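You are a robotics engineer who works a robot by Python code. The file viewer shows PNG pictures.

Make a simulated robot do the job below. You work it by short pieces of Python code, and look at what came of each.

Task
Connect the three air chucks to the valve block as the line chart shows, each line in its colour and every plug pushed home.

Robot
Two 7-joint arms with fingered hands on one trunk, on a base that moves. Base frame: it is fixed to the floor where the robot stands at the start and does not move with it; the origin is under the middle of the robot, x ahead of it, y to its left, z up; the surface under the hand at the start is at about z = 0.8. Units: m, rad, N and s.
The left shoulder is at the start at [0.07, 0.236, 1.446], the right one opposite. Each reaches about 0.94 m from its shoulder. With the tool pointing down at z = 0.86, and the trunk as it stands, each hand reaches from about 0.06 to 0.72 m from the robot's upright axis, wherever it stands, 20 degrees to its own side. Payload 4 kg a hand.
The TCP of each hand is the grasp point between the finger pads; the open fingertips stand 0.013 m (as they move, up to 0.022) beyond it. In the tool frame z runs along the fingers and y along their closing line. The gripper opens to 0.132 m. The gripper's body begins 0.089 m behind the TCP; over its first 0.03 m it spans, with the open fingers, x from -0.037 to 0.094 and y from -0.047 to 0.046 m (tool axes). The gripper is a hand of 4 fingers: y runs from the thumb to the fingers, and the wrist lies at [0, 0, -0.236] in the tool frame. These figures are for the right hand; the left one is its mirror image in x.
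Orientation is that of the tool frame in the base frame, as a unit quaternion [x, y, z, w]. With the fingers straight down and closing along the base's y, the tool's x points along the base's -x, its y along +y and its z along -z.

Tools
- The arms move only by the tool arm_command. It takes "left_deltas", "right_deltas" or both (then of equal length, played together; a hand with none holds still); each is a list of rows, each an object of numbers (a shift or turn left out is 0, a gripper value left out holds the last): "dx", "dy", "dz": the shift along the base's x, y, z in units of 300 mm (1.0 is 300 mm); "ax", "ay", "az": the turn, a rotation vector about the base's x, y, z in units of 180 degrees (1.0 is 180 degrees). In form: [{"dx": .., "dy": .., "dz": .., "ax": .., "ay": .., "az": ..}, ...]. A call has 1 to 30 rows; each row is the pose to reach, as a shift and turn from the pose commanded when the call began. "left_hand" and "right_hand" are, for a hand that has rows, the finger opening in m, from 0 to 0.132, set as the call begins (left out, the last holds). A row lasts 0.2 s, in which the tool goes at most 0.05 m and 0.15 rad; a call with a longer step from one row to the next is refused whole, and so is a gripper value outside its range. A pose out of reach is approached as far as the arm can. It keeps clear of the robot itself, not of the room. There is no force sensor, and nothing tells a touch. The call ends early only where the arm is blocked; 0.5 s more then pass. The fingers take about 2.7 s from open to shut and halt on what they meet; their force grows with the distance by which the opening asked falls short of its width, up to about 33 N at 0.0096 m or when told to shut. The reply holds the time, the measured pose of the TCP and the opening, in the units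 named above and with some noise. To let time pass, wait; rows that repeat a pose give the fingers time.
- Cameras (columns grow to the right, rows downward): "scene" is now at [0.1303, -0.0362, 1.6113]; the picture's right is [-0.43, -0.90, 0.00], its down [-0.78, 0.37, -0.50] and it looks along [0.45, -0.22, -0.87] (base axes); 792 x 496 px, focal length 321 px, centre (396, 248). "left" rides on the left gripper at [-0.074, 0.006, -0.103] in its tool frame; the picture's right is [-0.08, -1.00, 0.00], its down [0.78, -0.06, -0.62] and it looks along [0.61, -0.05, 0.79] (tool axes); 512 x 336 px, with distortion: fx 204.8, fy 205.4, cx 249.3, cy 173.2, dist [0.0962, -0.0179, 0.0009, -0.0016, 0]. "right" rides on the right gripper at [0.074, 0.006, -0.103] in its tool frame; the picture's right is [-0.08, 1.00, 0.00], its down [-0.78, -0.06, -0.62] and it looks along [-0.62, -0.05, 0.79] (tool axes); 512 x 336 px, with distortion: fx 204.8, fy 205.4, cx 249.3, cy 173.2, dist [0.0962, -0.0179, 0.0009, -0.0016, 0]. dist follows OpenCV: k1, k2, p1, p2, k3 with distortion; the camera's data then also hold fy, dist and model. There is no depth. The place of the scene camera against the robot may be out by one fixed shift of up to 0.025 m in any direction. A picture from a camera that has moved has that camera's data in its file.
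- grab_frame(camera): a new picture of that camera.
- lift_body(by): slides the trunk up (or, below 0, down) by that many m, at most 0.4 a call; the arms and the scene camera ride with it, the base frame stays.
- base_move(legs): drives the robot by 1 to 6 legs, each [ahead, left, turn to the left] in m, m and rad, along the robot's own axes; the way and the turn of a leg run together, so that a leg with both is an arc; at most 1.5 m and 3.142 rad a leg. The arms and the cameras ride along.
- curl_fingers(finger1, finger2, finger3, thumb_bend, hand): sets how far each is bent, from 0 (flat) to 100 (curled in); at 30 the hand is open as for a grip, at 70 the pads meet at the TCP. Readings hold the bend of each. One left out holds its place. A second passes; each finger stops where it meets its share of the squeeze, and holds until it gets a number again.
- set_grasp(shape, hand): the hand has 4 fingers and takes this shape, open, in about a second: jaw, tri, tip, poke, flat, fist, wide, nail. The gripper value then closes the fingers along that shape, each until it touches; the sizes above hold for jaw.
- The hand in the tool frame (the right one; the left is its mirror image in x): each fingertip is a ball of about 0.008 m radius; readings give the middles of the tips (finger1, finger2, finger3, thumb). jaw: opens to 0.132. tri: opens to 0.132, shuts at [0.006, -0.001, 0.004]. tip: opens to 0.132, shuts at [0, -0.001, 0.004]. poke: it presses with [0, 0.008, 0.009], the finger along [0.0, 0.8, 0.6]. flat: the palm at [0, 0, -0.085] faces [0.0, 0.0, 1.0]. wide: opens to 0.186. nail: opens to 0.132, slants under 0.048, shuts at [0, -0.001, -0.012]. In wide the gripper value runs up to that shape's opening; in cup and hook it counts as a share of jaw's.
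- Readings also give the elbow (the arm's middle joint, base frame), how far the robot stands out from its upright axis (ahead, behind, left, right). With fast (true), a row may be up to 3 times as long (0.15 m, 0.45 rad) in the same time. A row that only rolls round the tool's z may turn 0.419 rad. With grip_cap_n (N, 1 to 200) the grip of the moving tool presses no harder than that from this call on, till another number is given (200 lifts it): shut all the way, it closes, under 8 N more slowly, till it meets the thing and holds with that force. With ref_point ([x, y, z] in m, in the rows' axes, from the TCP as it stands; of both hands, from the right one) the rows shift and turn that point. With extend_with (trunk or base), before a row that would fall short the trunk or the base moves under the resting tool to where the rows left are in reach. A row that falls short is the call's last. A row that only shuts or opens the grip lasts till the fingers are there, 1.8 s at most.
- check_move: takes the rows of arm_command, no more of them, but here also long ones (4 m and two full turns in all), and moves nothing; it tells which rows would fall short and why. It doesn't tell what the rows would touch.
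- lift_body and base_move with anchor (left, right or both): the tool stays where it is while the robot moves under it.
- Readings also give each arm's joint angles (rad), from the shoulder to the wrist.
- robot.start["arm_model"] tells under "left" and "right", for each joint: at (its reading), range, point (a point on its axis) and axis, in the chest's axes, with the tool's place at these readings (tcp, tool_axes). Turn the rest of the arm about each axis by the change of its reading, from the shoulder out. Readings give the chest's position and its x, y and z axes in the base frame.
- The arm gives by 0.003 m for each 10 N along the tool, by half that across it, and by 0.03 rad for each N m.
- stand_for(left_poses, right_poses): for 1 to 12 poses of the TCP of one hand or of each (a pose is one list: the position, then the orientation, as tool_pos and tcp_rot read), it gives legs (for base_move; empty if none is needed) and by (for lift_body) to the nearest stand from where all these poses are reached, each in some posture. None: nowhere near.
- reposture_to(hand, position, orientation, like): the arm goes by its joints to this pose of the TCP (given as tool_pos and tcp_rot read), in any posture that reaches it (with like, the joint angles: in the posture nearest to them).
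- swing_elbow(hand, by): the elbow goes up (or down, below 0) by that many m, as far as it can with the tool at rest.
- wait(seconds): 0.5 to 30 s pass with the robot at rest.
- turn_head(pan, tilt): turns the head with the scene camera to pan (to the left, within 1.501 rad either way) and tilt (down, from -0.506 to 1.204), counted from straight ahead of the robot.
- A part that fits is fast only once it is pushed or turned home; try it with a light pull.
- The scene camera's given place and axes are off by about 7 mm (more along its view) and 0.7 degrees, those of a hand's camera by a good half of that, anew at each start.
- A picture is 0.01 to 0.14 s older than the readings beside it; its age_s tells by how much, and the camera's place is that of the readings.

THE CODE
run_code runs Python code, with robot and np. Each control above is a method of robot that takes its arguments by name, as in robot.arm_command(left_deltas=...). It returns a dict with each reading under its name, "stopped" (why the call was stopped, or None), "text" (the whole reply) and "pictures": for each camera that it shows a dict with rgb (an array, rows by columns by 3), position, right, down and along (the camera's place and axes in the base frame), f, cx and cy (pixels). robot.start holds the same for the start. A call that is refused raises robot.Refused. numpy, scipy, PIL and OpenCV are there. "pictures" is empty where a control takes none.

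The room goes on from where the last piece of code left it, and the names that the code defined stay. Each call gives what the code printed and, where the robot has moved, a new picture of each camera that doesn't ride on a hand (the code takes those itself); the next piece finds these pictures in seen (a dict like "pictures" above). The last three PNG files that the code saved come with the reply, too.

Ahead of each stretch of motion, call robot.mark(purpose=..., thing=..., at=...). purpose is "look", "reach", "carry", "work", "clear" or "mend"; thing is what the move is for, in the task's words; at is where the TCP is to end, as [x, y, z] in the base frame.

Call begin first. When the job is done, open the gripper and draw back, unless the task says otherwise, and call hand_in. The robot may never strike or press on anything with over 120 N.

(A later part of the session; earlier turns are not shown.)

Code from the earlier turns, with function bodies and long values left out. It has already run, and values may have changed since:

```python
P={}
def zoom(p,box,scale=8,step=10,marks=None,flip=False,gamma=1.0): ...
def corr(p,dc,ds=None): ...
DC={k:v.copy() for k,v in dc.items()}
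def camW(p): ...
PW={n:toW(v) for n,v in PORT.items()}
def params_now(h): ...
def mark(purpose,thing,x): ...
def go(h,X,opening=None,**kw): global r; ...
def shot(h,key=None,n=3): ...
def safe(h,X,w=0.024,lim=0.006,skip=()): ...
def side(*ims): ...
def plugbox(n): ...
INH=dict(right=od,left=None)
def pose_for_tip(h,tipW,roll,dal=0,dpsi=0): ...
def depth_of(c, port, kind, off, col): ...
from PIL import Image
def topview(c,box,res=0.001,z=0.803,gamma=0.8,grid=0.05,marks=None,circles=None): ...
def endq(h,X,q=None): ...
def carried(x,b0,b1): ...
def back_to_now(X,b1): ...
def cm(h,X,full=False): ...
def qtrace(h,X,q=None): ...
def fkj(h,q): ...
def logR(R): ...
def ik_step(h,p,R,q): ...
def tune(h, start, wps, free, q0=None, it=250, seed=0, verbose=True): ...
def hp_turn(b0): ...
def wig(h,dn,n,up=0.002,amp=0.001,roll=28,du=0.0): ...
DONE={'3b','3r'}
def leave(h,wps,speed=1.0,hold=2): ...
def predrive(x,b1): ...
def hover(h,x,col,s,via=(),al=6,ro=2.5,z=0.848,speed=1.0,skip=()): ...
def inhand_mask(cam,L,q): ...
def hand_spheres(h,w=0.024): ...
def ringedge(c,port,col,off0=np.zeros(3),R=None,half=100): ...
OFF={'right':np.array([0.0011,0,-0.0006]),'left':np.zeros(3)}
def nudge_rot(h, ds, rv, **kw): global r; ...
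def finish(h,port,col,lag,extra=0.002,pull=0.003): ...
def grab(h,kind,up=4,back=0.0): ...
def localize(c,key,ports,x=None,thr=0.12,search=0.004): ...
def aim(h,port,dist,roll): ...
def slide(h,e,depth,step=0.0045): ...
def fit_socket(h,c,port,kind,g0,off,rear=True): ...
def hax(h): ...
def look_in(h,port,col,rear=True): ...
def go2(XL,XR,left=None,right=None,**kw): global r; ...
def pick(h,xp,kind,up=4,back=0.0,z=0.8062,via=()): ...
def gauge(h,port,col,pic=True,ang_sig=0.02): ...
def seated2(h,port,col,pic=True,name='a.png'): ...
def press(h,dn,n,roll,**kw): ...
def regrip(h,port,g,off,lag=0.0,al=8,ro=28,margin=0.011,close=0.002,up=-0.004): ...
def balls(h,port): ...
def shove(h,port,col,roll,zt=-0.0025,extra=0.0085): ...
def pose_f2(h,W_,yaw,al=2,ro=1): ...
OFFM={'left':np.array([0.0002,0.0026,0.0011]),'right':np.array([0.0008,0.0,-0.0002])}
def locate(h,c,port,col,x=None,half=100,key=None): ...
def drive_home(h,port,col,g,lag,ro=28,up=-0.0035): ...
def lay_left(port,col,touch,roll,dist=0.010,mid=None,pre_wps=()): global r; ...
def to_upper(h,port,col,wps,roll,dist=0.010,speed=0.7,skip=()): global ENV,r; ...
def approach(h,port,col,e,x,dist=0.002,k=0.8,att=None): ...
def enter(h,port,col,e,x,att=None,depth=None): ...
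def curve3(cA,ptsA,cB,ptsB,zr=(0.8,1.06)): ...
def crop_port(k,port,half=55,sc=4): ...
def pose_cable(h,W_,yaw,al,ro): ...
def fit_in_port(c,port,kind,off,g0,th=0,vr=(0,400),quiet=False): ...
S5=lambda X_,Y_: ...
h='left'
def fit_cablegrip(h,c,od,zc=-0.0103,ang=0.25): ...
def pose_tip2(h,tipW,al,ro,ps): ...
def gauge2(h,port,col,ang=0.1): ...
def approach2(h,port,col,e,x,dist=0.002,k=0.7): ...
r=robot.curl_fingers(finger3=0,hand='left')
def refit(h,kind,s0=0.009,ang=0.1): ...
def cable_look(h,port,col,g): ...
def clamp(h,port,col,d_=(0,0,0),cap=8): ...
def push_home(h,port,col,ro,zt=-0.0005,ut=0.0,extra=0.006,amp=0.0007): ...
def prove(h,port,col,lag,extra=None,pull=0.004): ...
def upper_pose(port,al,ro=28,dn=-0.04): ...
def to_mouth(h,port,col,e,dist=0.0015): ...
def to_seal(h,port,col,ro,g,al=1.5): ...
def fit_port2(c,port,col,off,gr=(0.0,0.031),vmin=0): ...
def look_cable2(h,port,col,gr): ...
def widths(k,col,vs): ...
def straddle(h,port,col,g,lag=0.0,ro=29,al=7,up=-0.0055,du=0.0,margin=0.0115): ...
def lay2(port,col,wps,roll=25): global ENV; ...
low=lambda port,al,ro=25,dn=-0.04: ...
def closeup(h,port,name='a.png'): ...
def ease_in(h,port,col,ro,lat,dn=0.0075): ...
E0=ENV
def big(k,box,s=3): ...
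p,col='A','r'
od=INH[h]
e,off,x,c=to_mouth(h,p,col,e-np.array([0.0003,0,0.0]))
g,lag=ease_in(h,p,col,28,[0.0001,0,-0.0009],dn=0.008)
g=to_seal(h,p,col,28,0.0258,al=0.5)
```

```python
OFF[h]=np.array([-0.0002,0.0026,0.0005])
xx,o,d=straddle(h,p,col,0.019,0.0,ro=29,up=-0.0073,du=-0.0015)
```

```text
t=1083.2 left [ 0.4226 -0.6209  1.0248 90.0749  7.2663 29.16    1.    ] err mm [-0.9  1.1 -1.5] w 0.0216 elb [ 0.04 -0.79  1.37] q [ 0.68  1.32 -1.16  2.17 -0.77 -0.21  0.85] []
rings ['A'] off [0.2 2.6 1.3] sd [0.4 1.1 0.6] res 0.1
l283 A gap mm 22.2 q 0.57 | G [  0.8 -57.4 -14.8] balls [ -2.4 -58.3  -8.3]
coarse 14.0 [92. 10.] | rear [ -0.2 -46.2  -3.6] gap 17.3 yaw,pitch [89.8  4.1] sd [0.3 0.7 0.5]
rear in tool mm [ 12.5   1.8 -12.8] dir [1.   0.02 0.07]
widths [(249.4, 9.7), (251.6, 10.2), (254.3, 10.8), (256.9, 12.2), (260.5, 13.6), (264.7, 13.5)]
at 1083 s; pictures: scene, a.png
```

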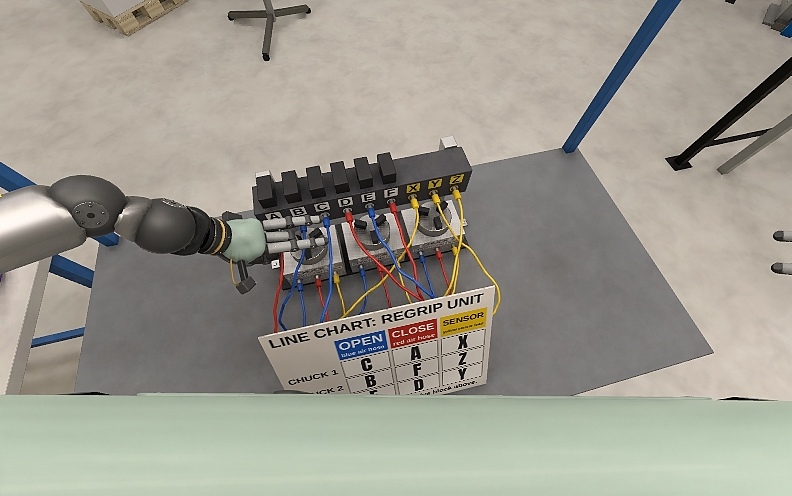

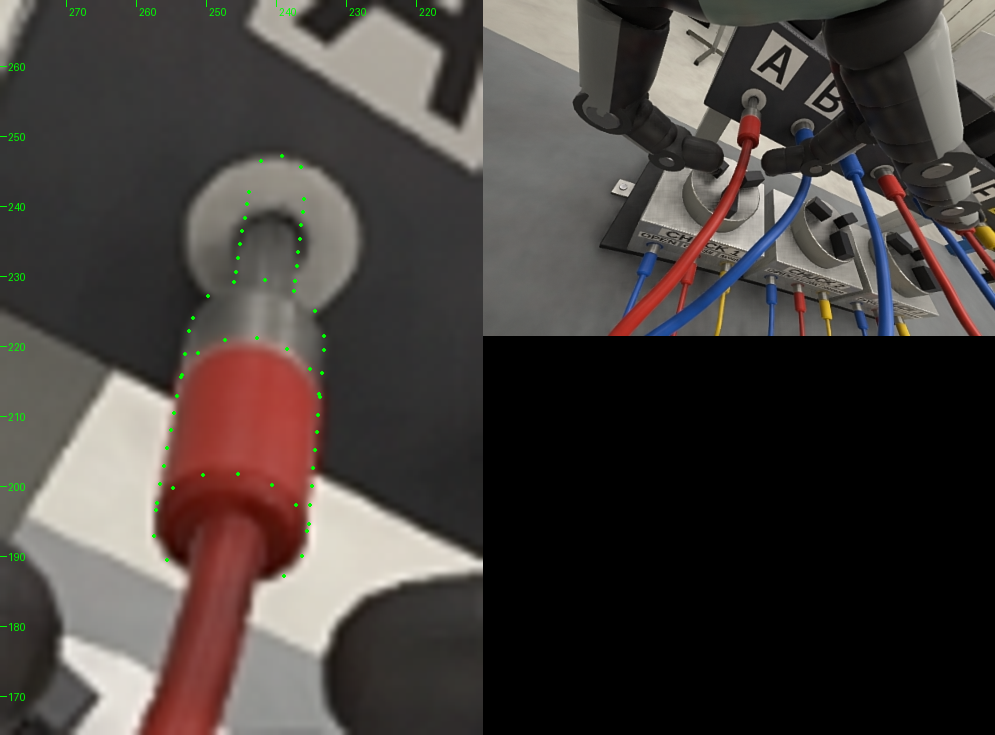

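```python
ey,ez=hax(h)
sep,g=clamp(h,p,col,0.0032*ey+0.0025*ez+np.array([0,0.0008,0]))
```

```text
t=1084.3 left [ 0.4243 -0.6205  1.0292 90.0687  7.2959 29.0731  1.    ] asked [1.6 0.8 3.7] moved [1.7 0.4 4.5] w 0.0016 None []
tips [-0.0004  0.0074 -0.0107] [ 0.     -0.0122 -0.0114] sep 19.6
rings ['A'] off [0.1 2.5 0.8] sd [0.3 1.1 0.6] res 0.1
l284 A gap mm 23.4 q 0.62 | G [  2.4 -57.1 -10.8] balls [ -0.8 -58.1  -4.3]
at 1085 s; pictures: scene, a.png
```

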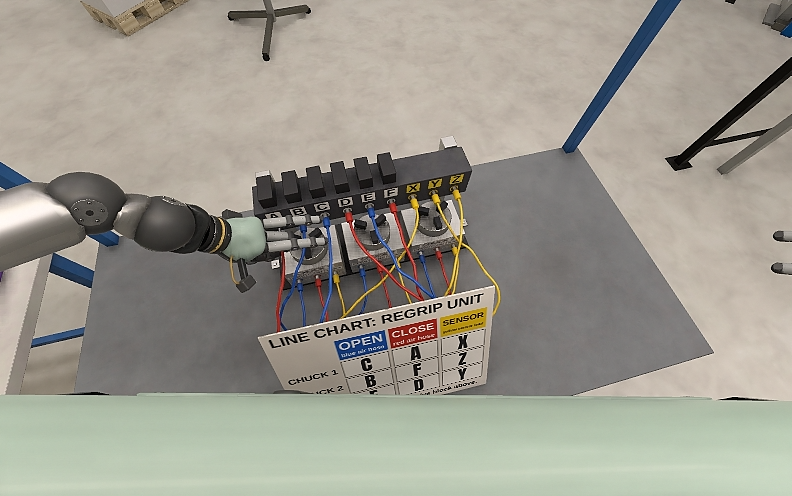

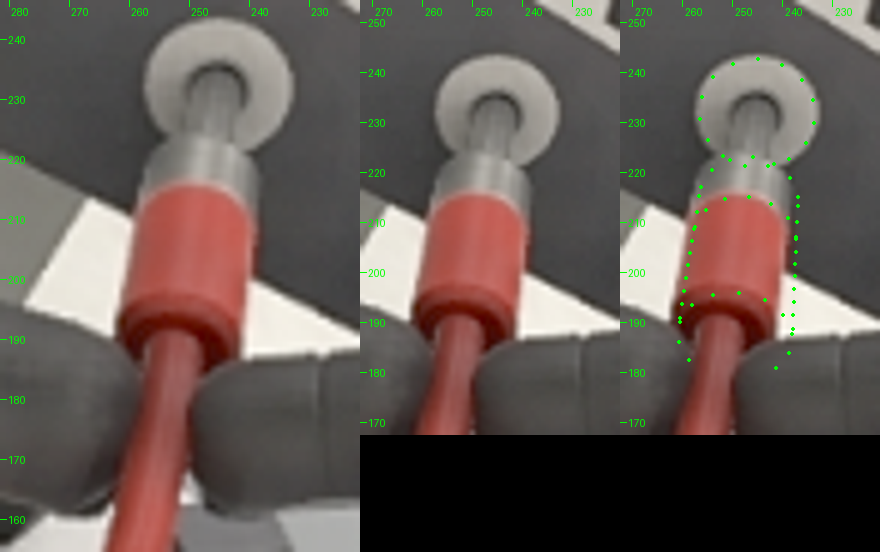

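```python
g,lag=push_home(h,p,col,29,zt=0.0003,extra=0.007)
```

```text
t=1087.6 left [ 0.4251 -0.5963  1.0343 89.9325  7.0881 29.133   1.    ] asked [ 0.8 29.3  4.6] moved [ 0.9 24.1  5.1] w 0.0004 None []
rings ['A'] off [-0.2  1.9 -0.4] sd [0.4 1.  0.7] res 0.1
l285 A gap mm 0.0 q 0.74 | G [  2.9 -33.6  -6.9] balls [ -0.3 -34.5  -0.4]
lag 5.2 [[-0.023, 0.0779, 0.0039], [-0.0004, 0.0074, -0.0107], [0.0233, 0.0787, 0.0022], [0.0, -0.0114, -0.0111]] bar:f3 3, plugB:f2 11, plugB:f2 11, solenoids:f3 15, plugC:f3 19
at 1088 s; pictures: scene, a.png
```

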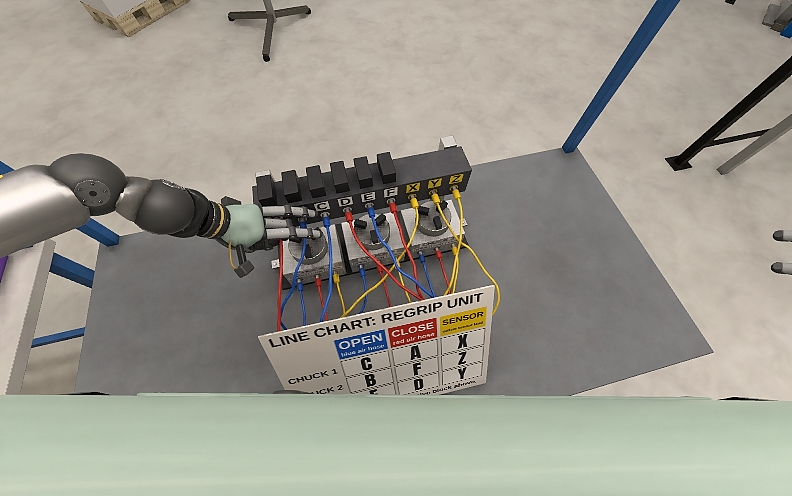

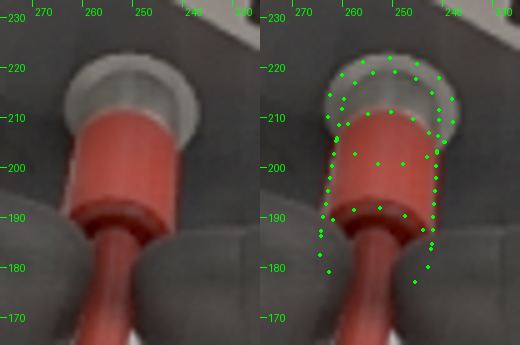

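```python
g=prove(h,p,col,lag); print(g,len(DONE),sorted(DONE))
PB=[plugbox(n) for n in DONE]; ENV=E0+PB
a=params_now(h); ro=np.radians(a[5]); w1=a.copy(); w1[:3]+=np.array([-np.sin(ro),0,np.cos(ro)])*0.035+[0,-0.006,0]
wps=[[0.36,-0.645,1.11,80,8,22,0],[0.27,-0.70,1.18,35,15,8,0]]
W_=tune(h,w1,wps,[[5,3,5],[12,8,10]],it=120)
X=leave(h,W_); print(cm(h,X), safe(h,X,0.024,lim=0.002))
```

```text
t=1089.3 left [ 0.4243 -0.5997  1.0339 89.9937  7.214  29.1482  1.    ] asked [ 0.  -9.2  0. ] moved [-0.9 -3.4 -0.4] w 0.0003 None []
rings ['A'] off [0.8 2.2 0.4] sd [0.3 1.  0.6] res 0.1
l286 A gap mm 0.4 q 0.76 | G [  3.1 -36.7  -6.6] balls [ -0.1 -37.6  -0. ]
[[-0.023, 0.0779, 0.0039], [-0.0004, 0.0074, -0.0107], [0.0233, 0.0787, 0.0022], [0.0, -0.0114, -0.0111]]
0.0004000000000000015 18 ['1b', '1r', '1y', '2b', '2r', '2y', '3b', '3r', '3y', 'A', 'B', 'C', 'D', 'E', 'F', 'X', 'Y', 'Z']
cost 0.03 its 119
[[80, 8, 22], [33, 14, 15]]
CM: every row is in reach
rows 12 ikerr 0.0001 q [ 0.9   1.82 -0.95  2.38 -1.21  0.35 -0.03] elb [-0.01 -0.9   1.5 ] | plugA:thumb@0 5, bar:f3@0 9, plugB:f2@0 11, plugC:f3@0 20
True True
at 1089 s; pictures: scene, a.png
```

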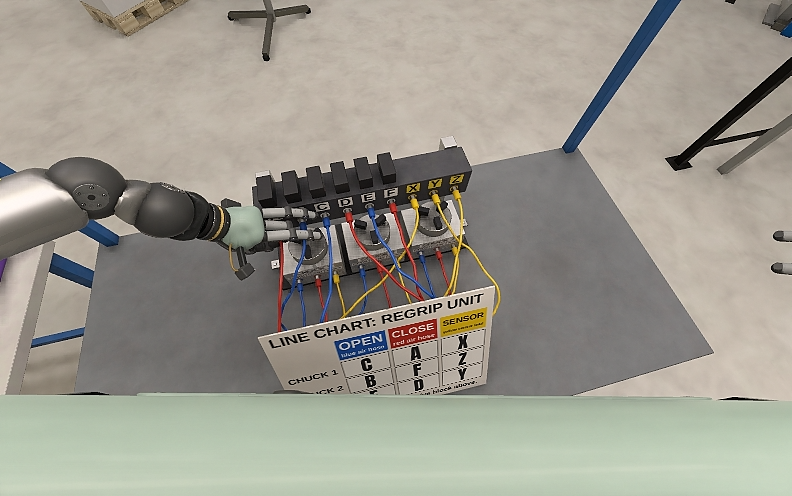

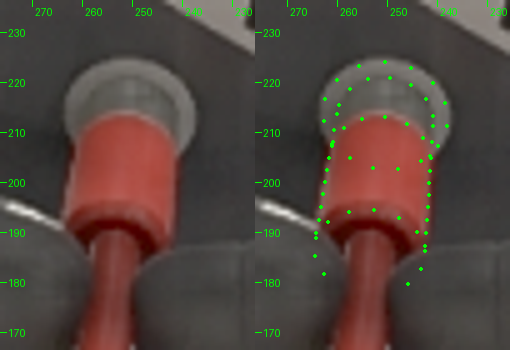

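```python
W_=np.array([[0.36,-0.645,1.11,80,8,22,0],[0.26,-0.68,1.17,35,14,12,0]])
X=leave(h,W_); k=int(np.argmax(X[:,2]>1.095))+1; print(k,len(X))
if cm(h,X) and safe(h,X[:k],0.024,lim=0.002) and safe(h,X[k:],0.10,lim=0.01):
    mark('clear','the connected lines',W_[-1])
    go(h,X[:k],opening=0.024,grip_cap_n=200); go(h,X[k:],opening=0.10)
    cl=shot('left','l_final',4); cs=shot('scene','s_final',6)
    Image.fromarray(cl['rgb']).rotate(180).resize((1536,1008),Image.LANCZOS).save('a.png')
    Image.fromarray(cs['rgb']).crop((235,135,515,400)).resize((1400,1325),Image.LANCZOS).save('b.png')
```

```text
5 12
CM: every row is in reach
rows 5 ikerr 0.0001 q [ 0.82  1.51 -1.05  2.32 -1.04 -0.04  0.87] elb [ 0.01 -0.82  1.43] | plugA:thumb@0 5, bar:f3@0 9, plugB:f2@0 11, plugC:f3@0 20
rows 7 ikerr 0.0001 q [ 0.91  1.8  -0.99  2.34 -1.2   0.29 -0.05] elb [-0.01 -0.9   1.5 ] | bar:f3@0 98, solenoids:f3@0 98, chart:f1@2 103, plugA:f3@0 110
t=1091.7 left [ 0.3638 -0.6433  1.1074 80.8601  7.9875 22.2702  0.02  ] err mm [ 0.5 -0.2 -0.1] w 0.0242 elb [ 0.01 -0.82  1.43] q [ 0.8   1.52 -1.03  2.34 -1.04 -0.04  0.88] []
t=1093.5 left [ 0.2589 -0.6792  1.171  34.8792 14.0421 12.325   0.    ] err mm [-1.1  0.8  1. ] w 0.0981 elb [-0.01 -0.9   1.5 ] q [ 0.93  1.82 -0.98  2.35 -1.21  0.31 -0.05] []
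at 1093 s; pictures: scene, a.png, b.png
```

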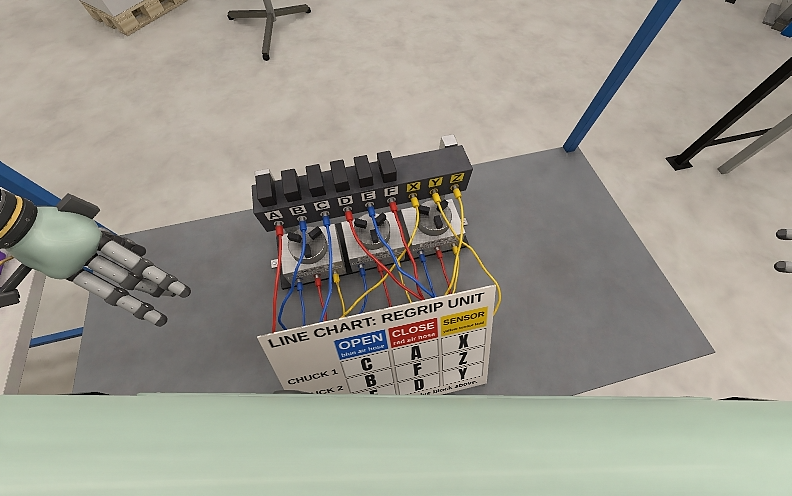

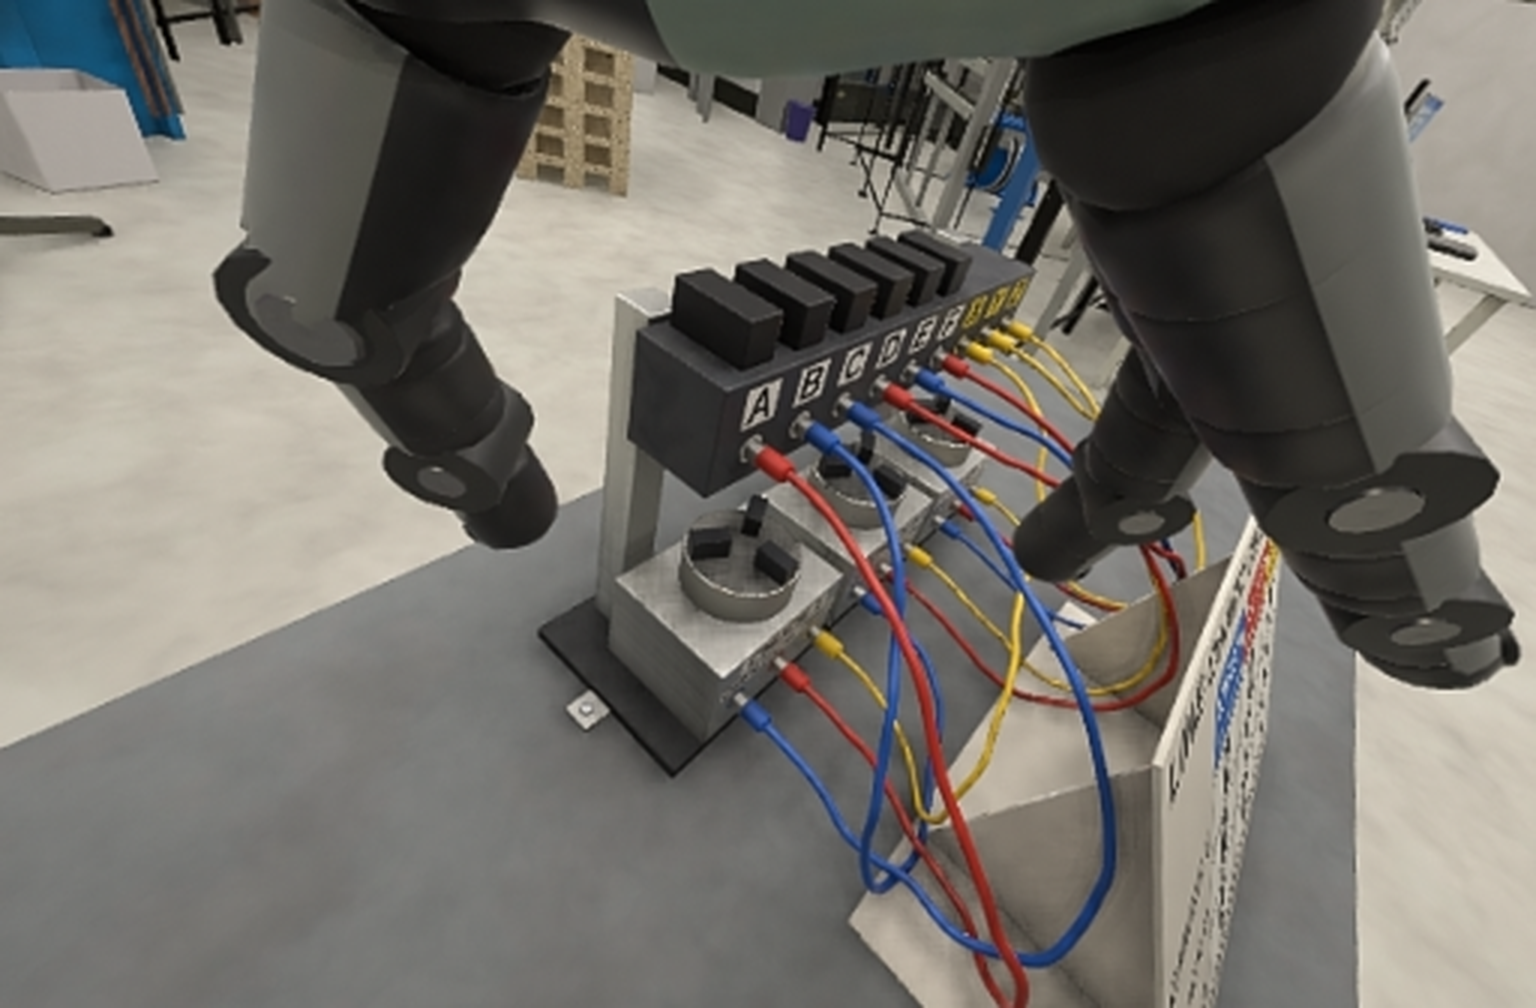

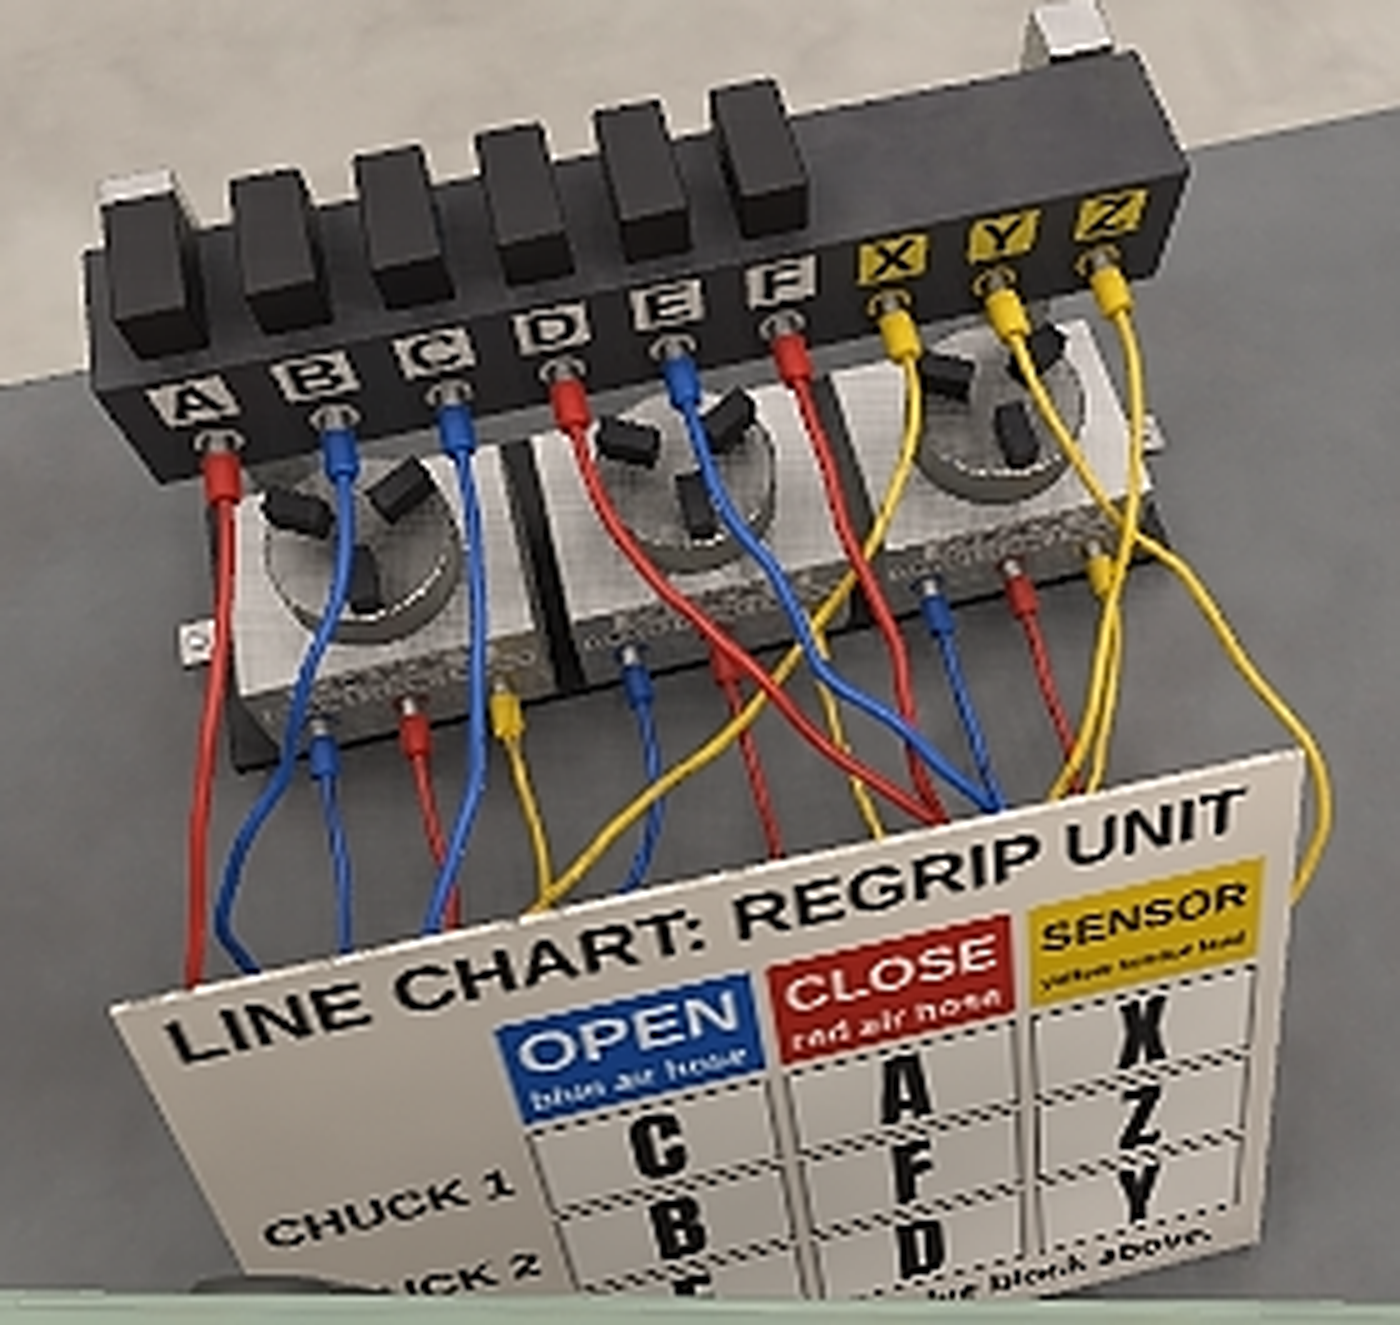

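```python
COL=dict(A='r',B='b',C='b',D='r',E='b',F='r',X='y',Y='y',Z='y',**{a+b:b for a in '123' for b in 'bry'})
views={'final':cl,'scene':cs,'l283':camW(corr(P['l283'],DC['left'])),'l286':camW(corr(P['l286'],DC['left'])),'lC0':camW(corr(P['lC0'],DC['left']))}
for k,c in views.items():
    out=[]
    for n,cc in COL.items():
        if k=='lC0' and n in 'ABC': continue
        if k=='l283' and n=='A': continue
        try:
            g,q=depth_of(c,n,'sen' if cc=='y' else 'air',np.zeros(3) if k=='scene' else OFFM['left'],cc); out.append(f"{n}:{g*1000:.1f}({q:.1f})")
        except Exception as ex: out.append(n+':-')
    print(k,' '.join(out))
side(zoom(cl,(165,130,275,240),8,flip=True,gamma=0.7),zoom(cl,(170,80,280,190),8,flip=True,gamma=0.7)).save('a.png')
c0=camW(corr(P['s_left3'],DC['scene']))
side(topview(c0,(0.30,0.88,-0.90,-0.72),0.0008,z=1.065),topview(cs,(0.30,0.88,-0.90,-0.72),0.0008,z=1.065)).save('b.png')
print(r['left_grip_width'],r['right_grip_width'])
```

```text
final A:-0.4(0.5) B:-0.2(0.5) C:0.0(0.4) D:0.0(0.4) E:0.4(0.4) F:0.4(0.3) X:0.0(0.2) Y:0.0(0.2) Z:-0.4(0.1) 1b:0.0(0.4) 1r:0.0(0.4) 1y:-1.0(0.2) 2b:1.0(0.3) 2r:17.6(0.2) 2y:-0.8(0.2) 3b:1.6(0.3) 3r:0.6(0.2) 3y:-0.6(0.1)
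scene A:-1.4(0.4) B:-1.4(0.5) C:-1.6(0.4) D:-1.8(0.4) E:-0.6(0.5) F:-1.4(0.4) X:2.2(0.2) Y:-1.8(0.2) Z:2.4(0.2) 1b:-1.4(0.4) 1r:-1.4(0.4) 1y:-1.8(0.2) 2b:-0.6(0.4) 2r:-0.4(0.1) 2y:30.6(0.2) 3b:0.0(0.4) 3r:0.2(0.3) 3y:1.2(0.2)
l283 B:1.6(0.6) C:3.6(0.7) D:0.4(0.7) E:32.2(0.3) F:19.6(0.7) X:-0.4(0.5) Y:22.0(0.2) Z:9.0(0.2) 1b:0.4(0.9) 1r:0.4(0.2) 1y:19.8(0.4) 2b:0.4(0.8) 2r:0.4(0.7) 2y:-0.2(0.5) 3b:0.2(0.7) 3r:43.6(0.1) 3y:-0.2(0.4)
l286 A:0.0(0.7) B:23.4(0.6) C:0.0(0.8) D:28.6(0.4) E:1.0(0.7) F:-0.2(0.8) X:-0.4(0.6) Y:17.6(0.5) Z:7.0(0.4) 1b:0.0(0.9) 1r:-0.2(0.6) 1y:-0.4(0.6) 2b:0.4(0.8) 2r:0.2(0.8) 2y:0.2(0.5) 3b:0.4(0.8) 3r:39.8(0.1) 3y:31.4(0.0)
lC0 D:1.2(0.6) E:14.0(0.5) F:1.4(0.7) X:39.2(0.0) Y:2.0(0.4) Z:1.0(0.4) 1b:1.0(0.8) 1r:1.0(0.8) 1y:0.6(0.5) 2b:1.2(0.7) 2r:1.6(0.6) 2y:1.0(0.4) 3b:2.0(0.7) 3r:1.6(0.6) 3y:0.8(0.4)
0.0981 0.0237
at 1093 s; pictures: a.png, b.png
```

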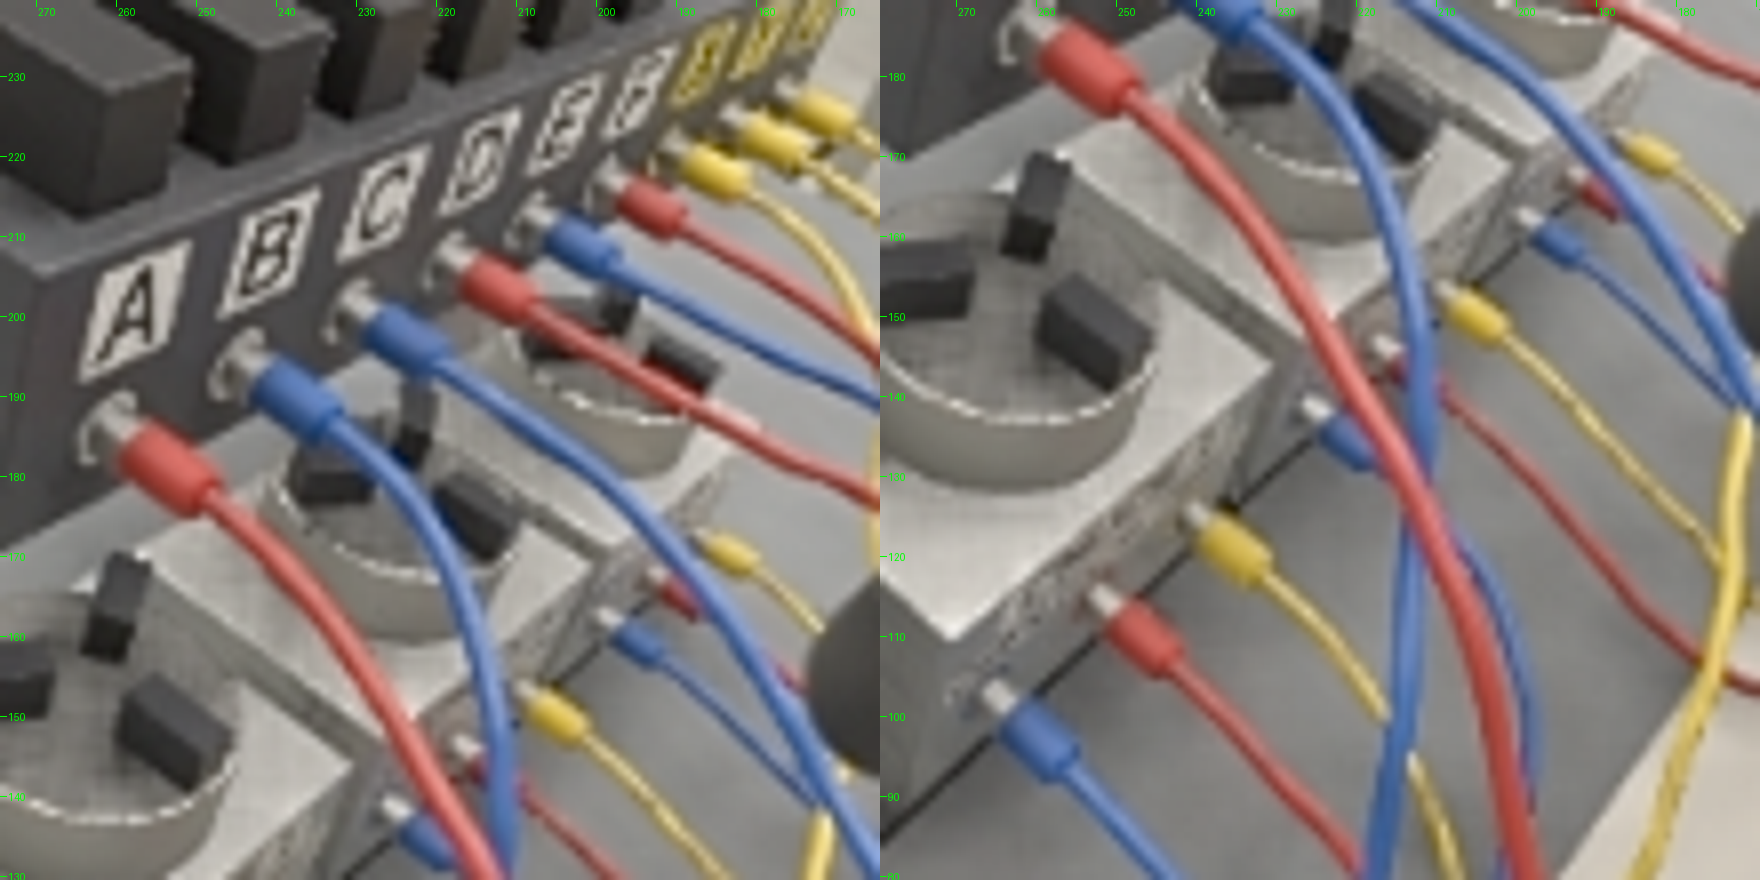

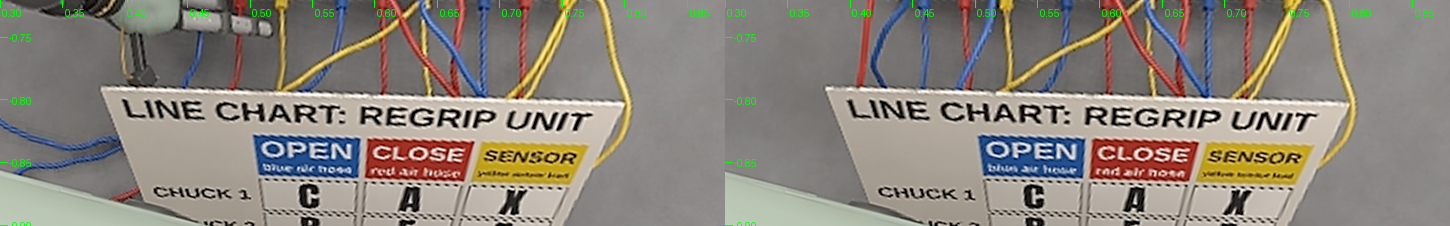

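Request:
hand_in()

```text
Handed in.
```

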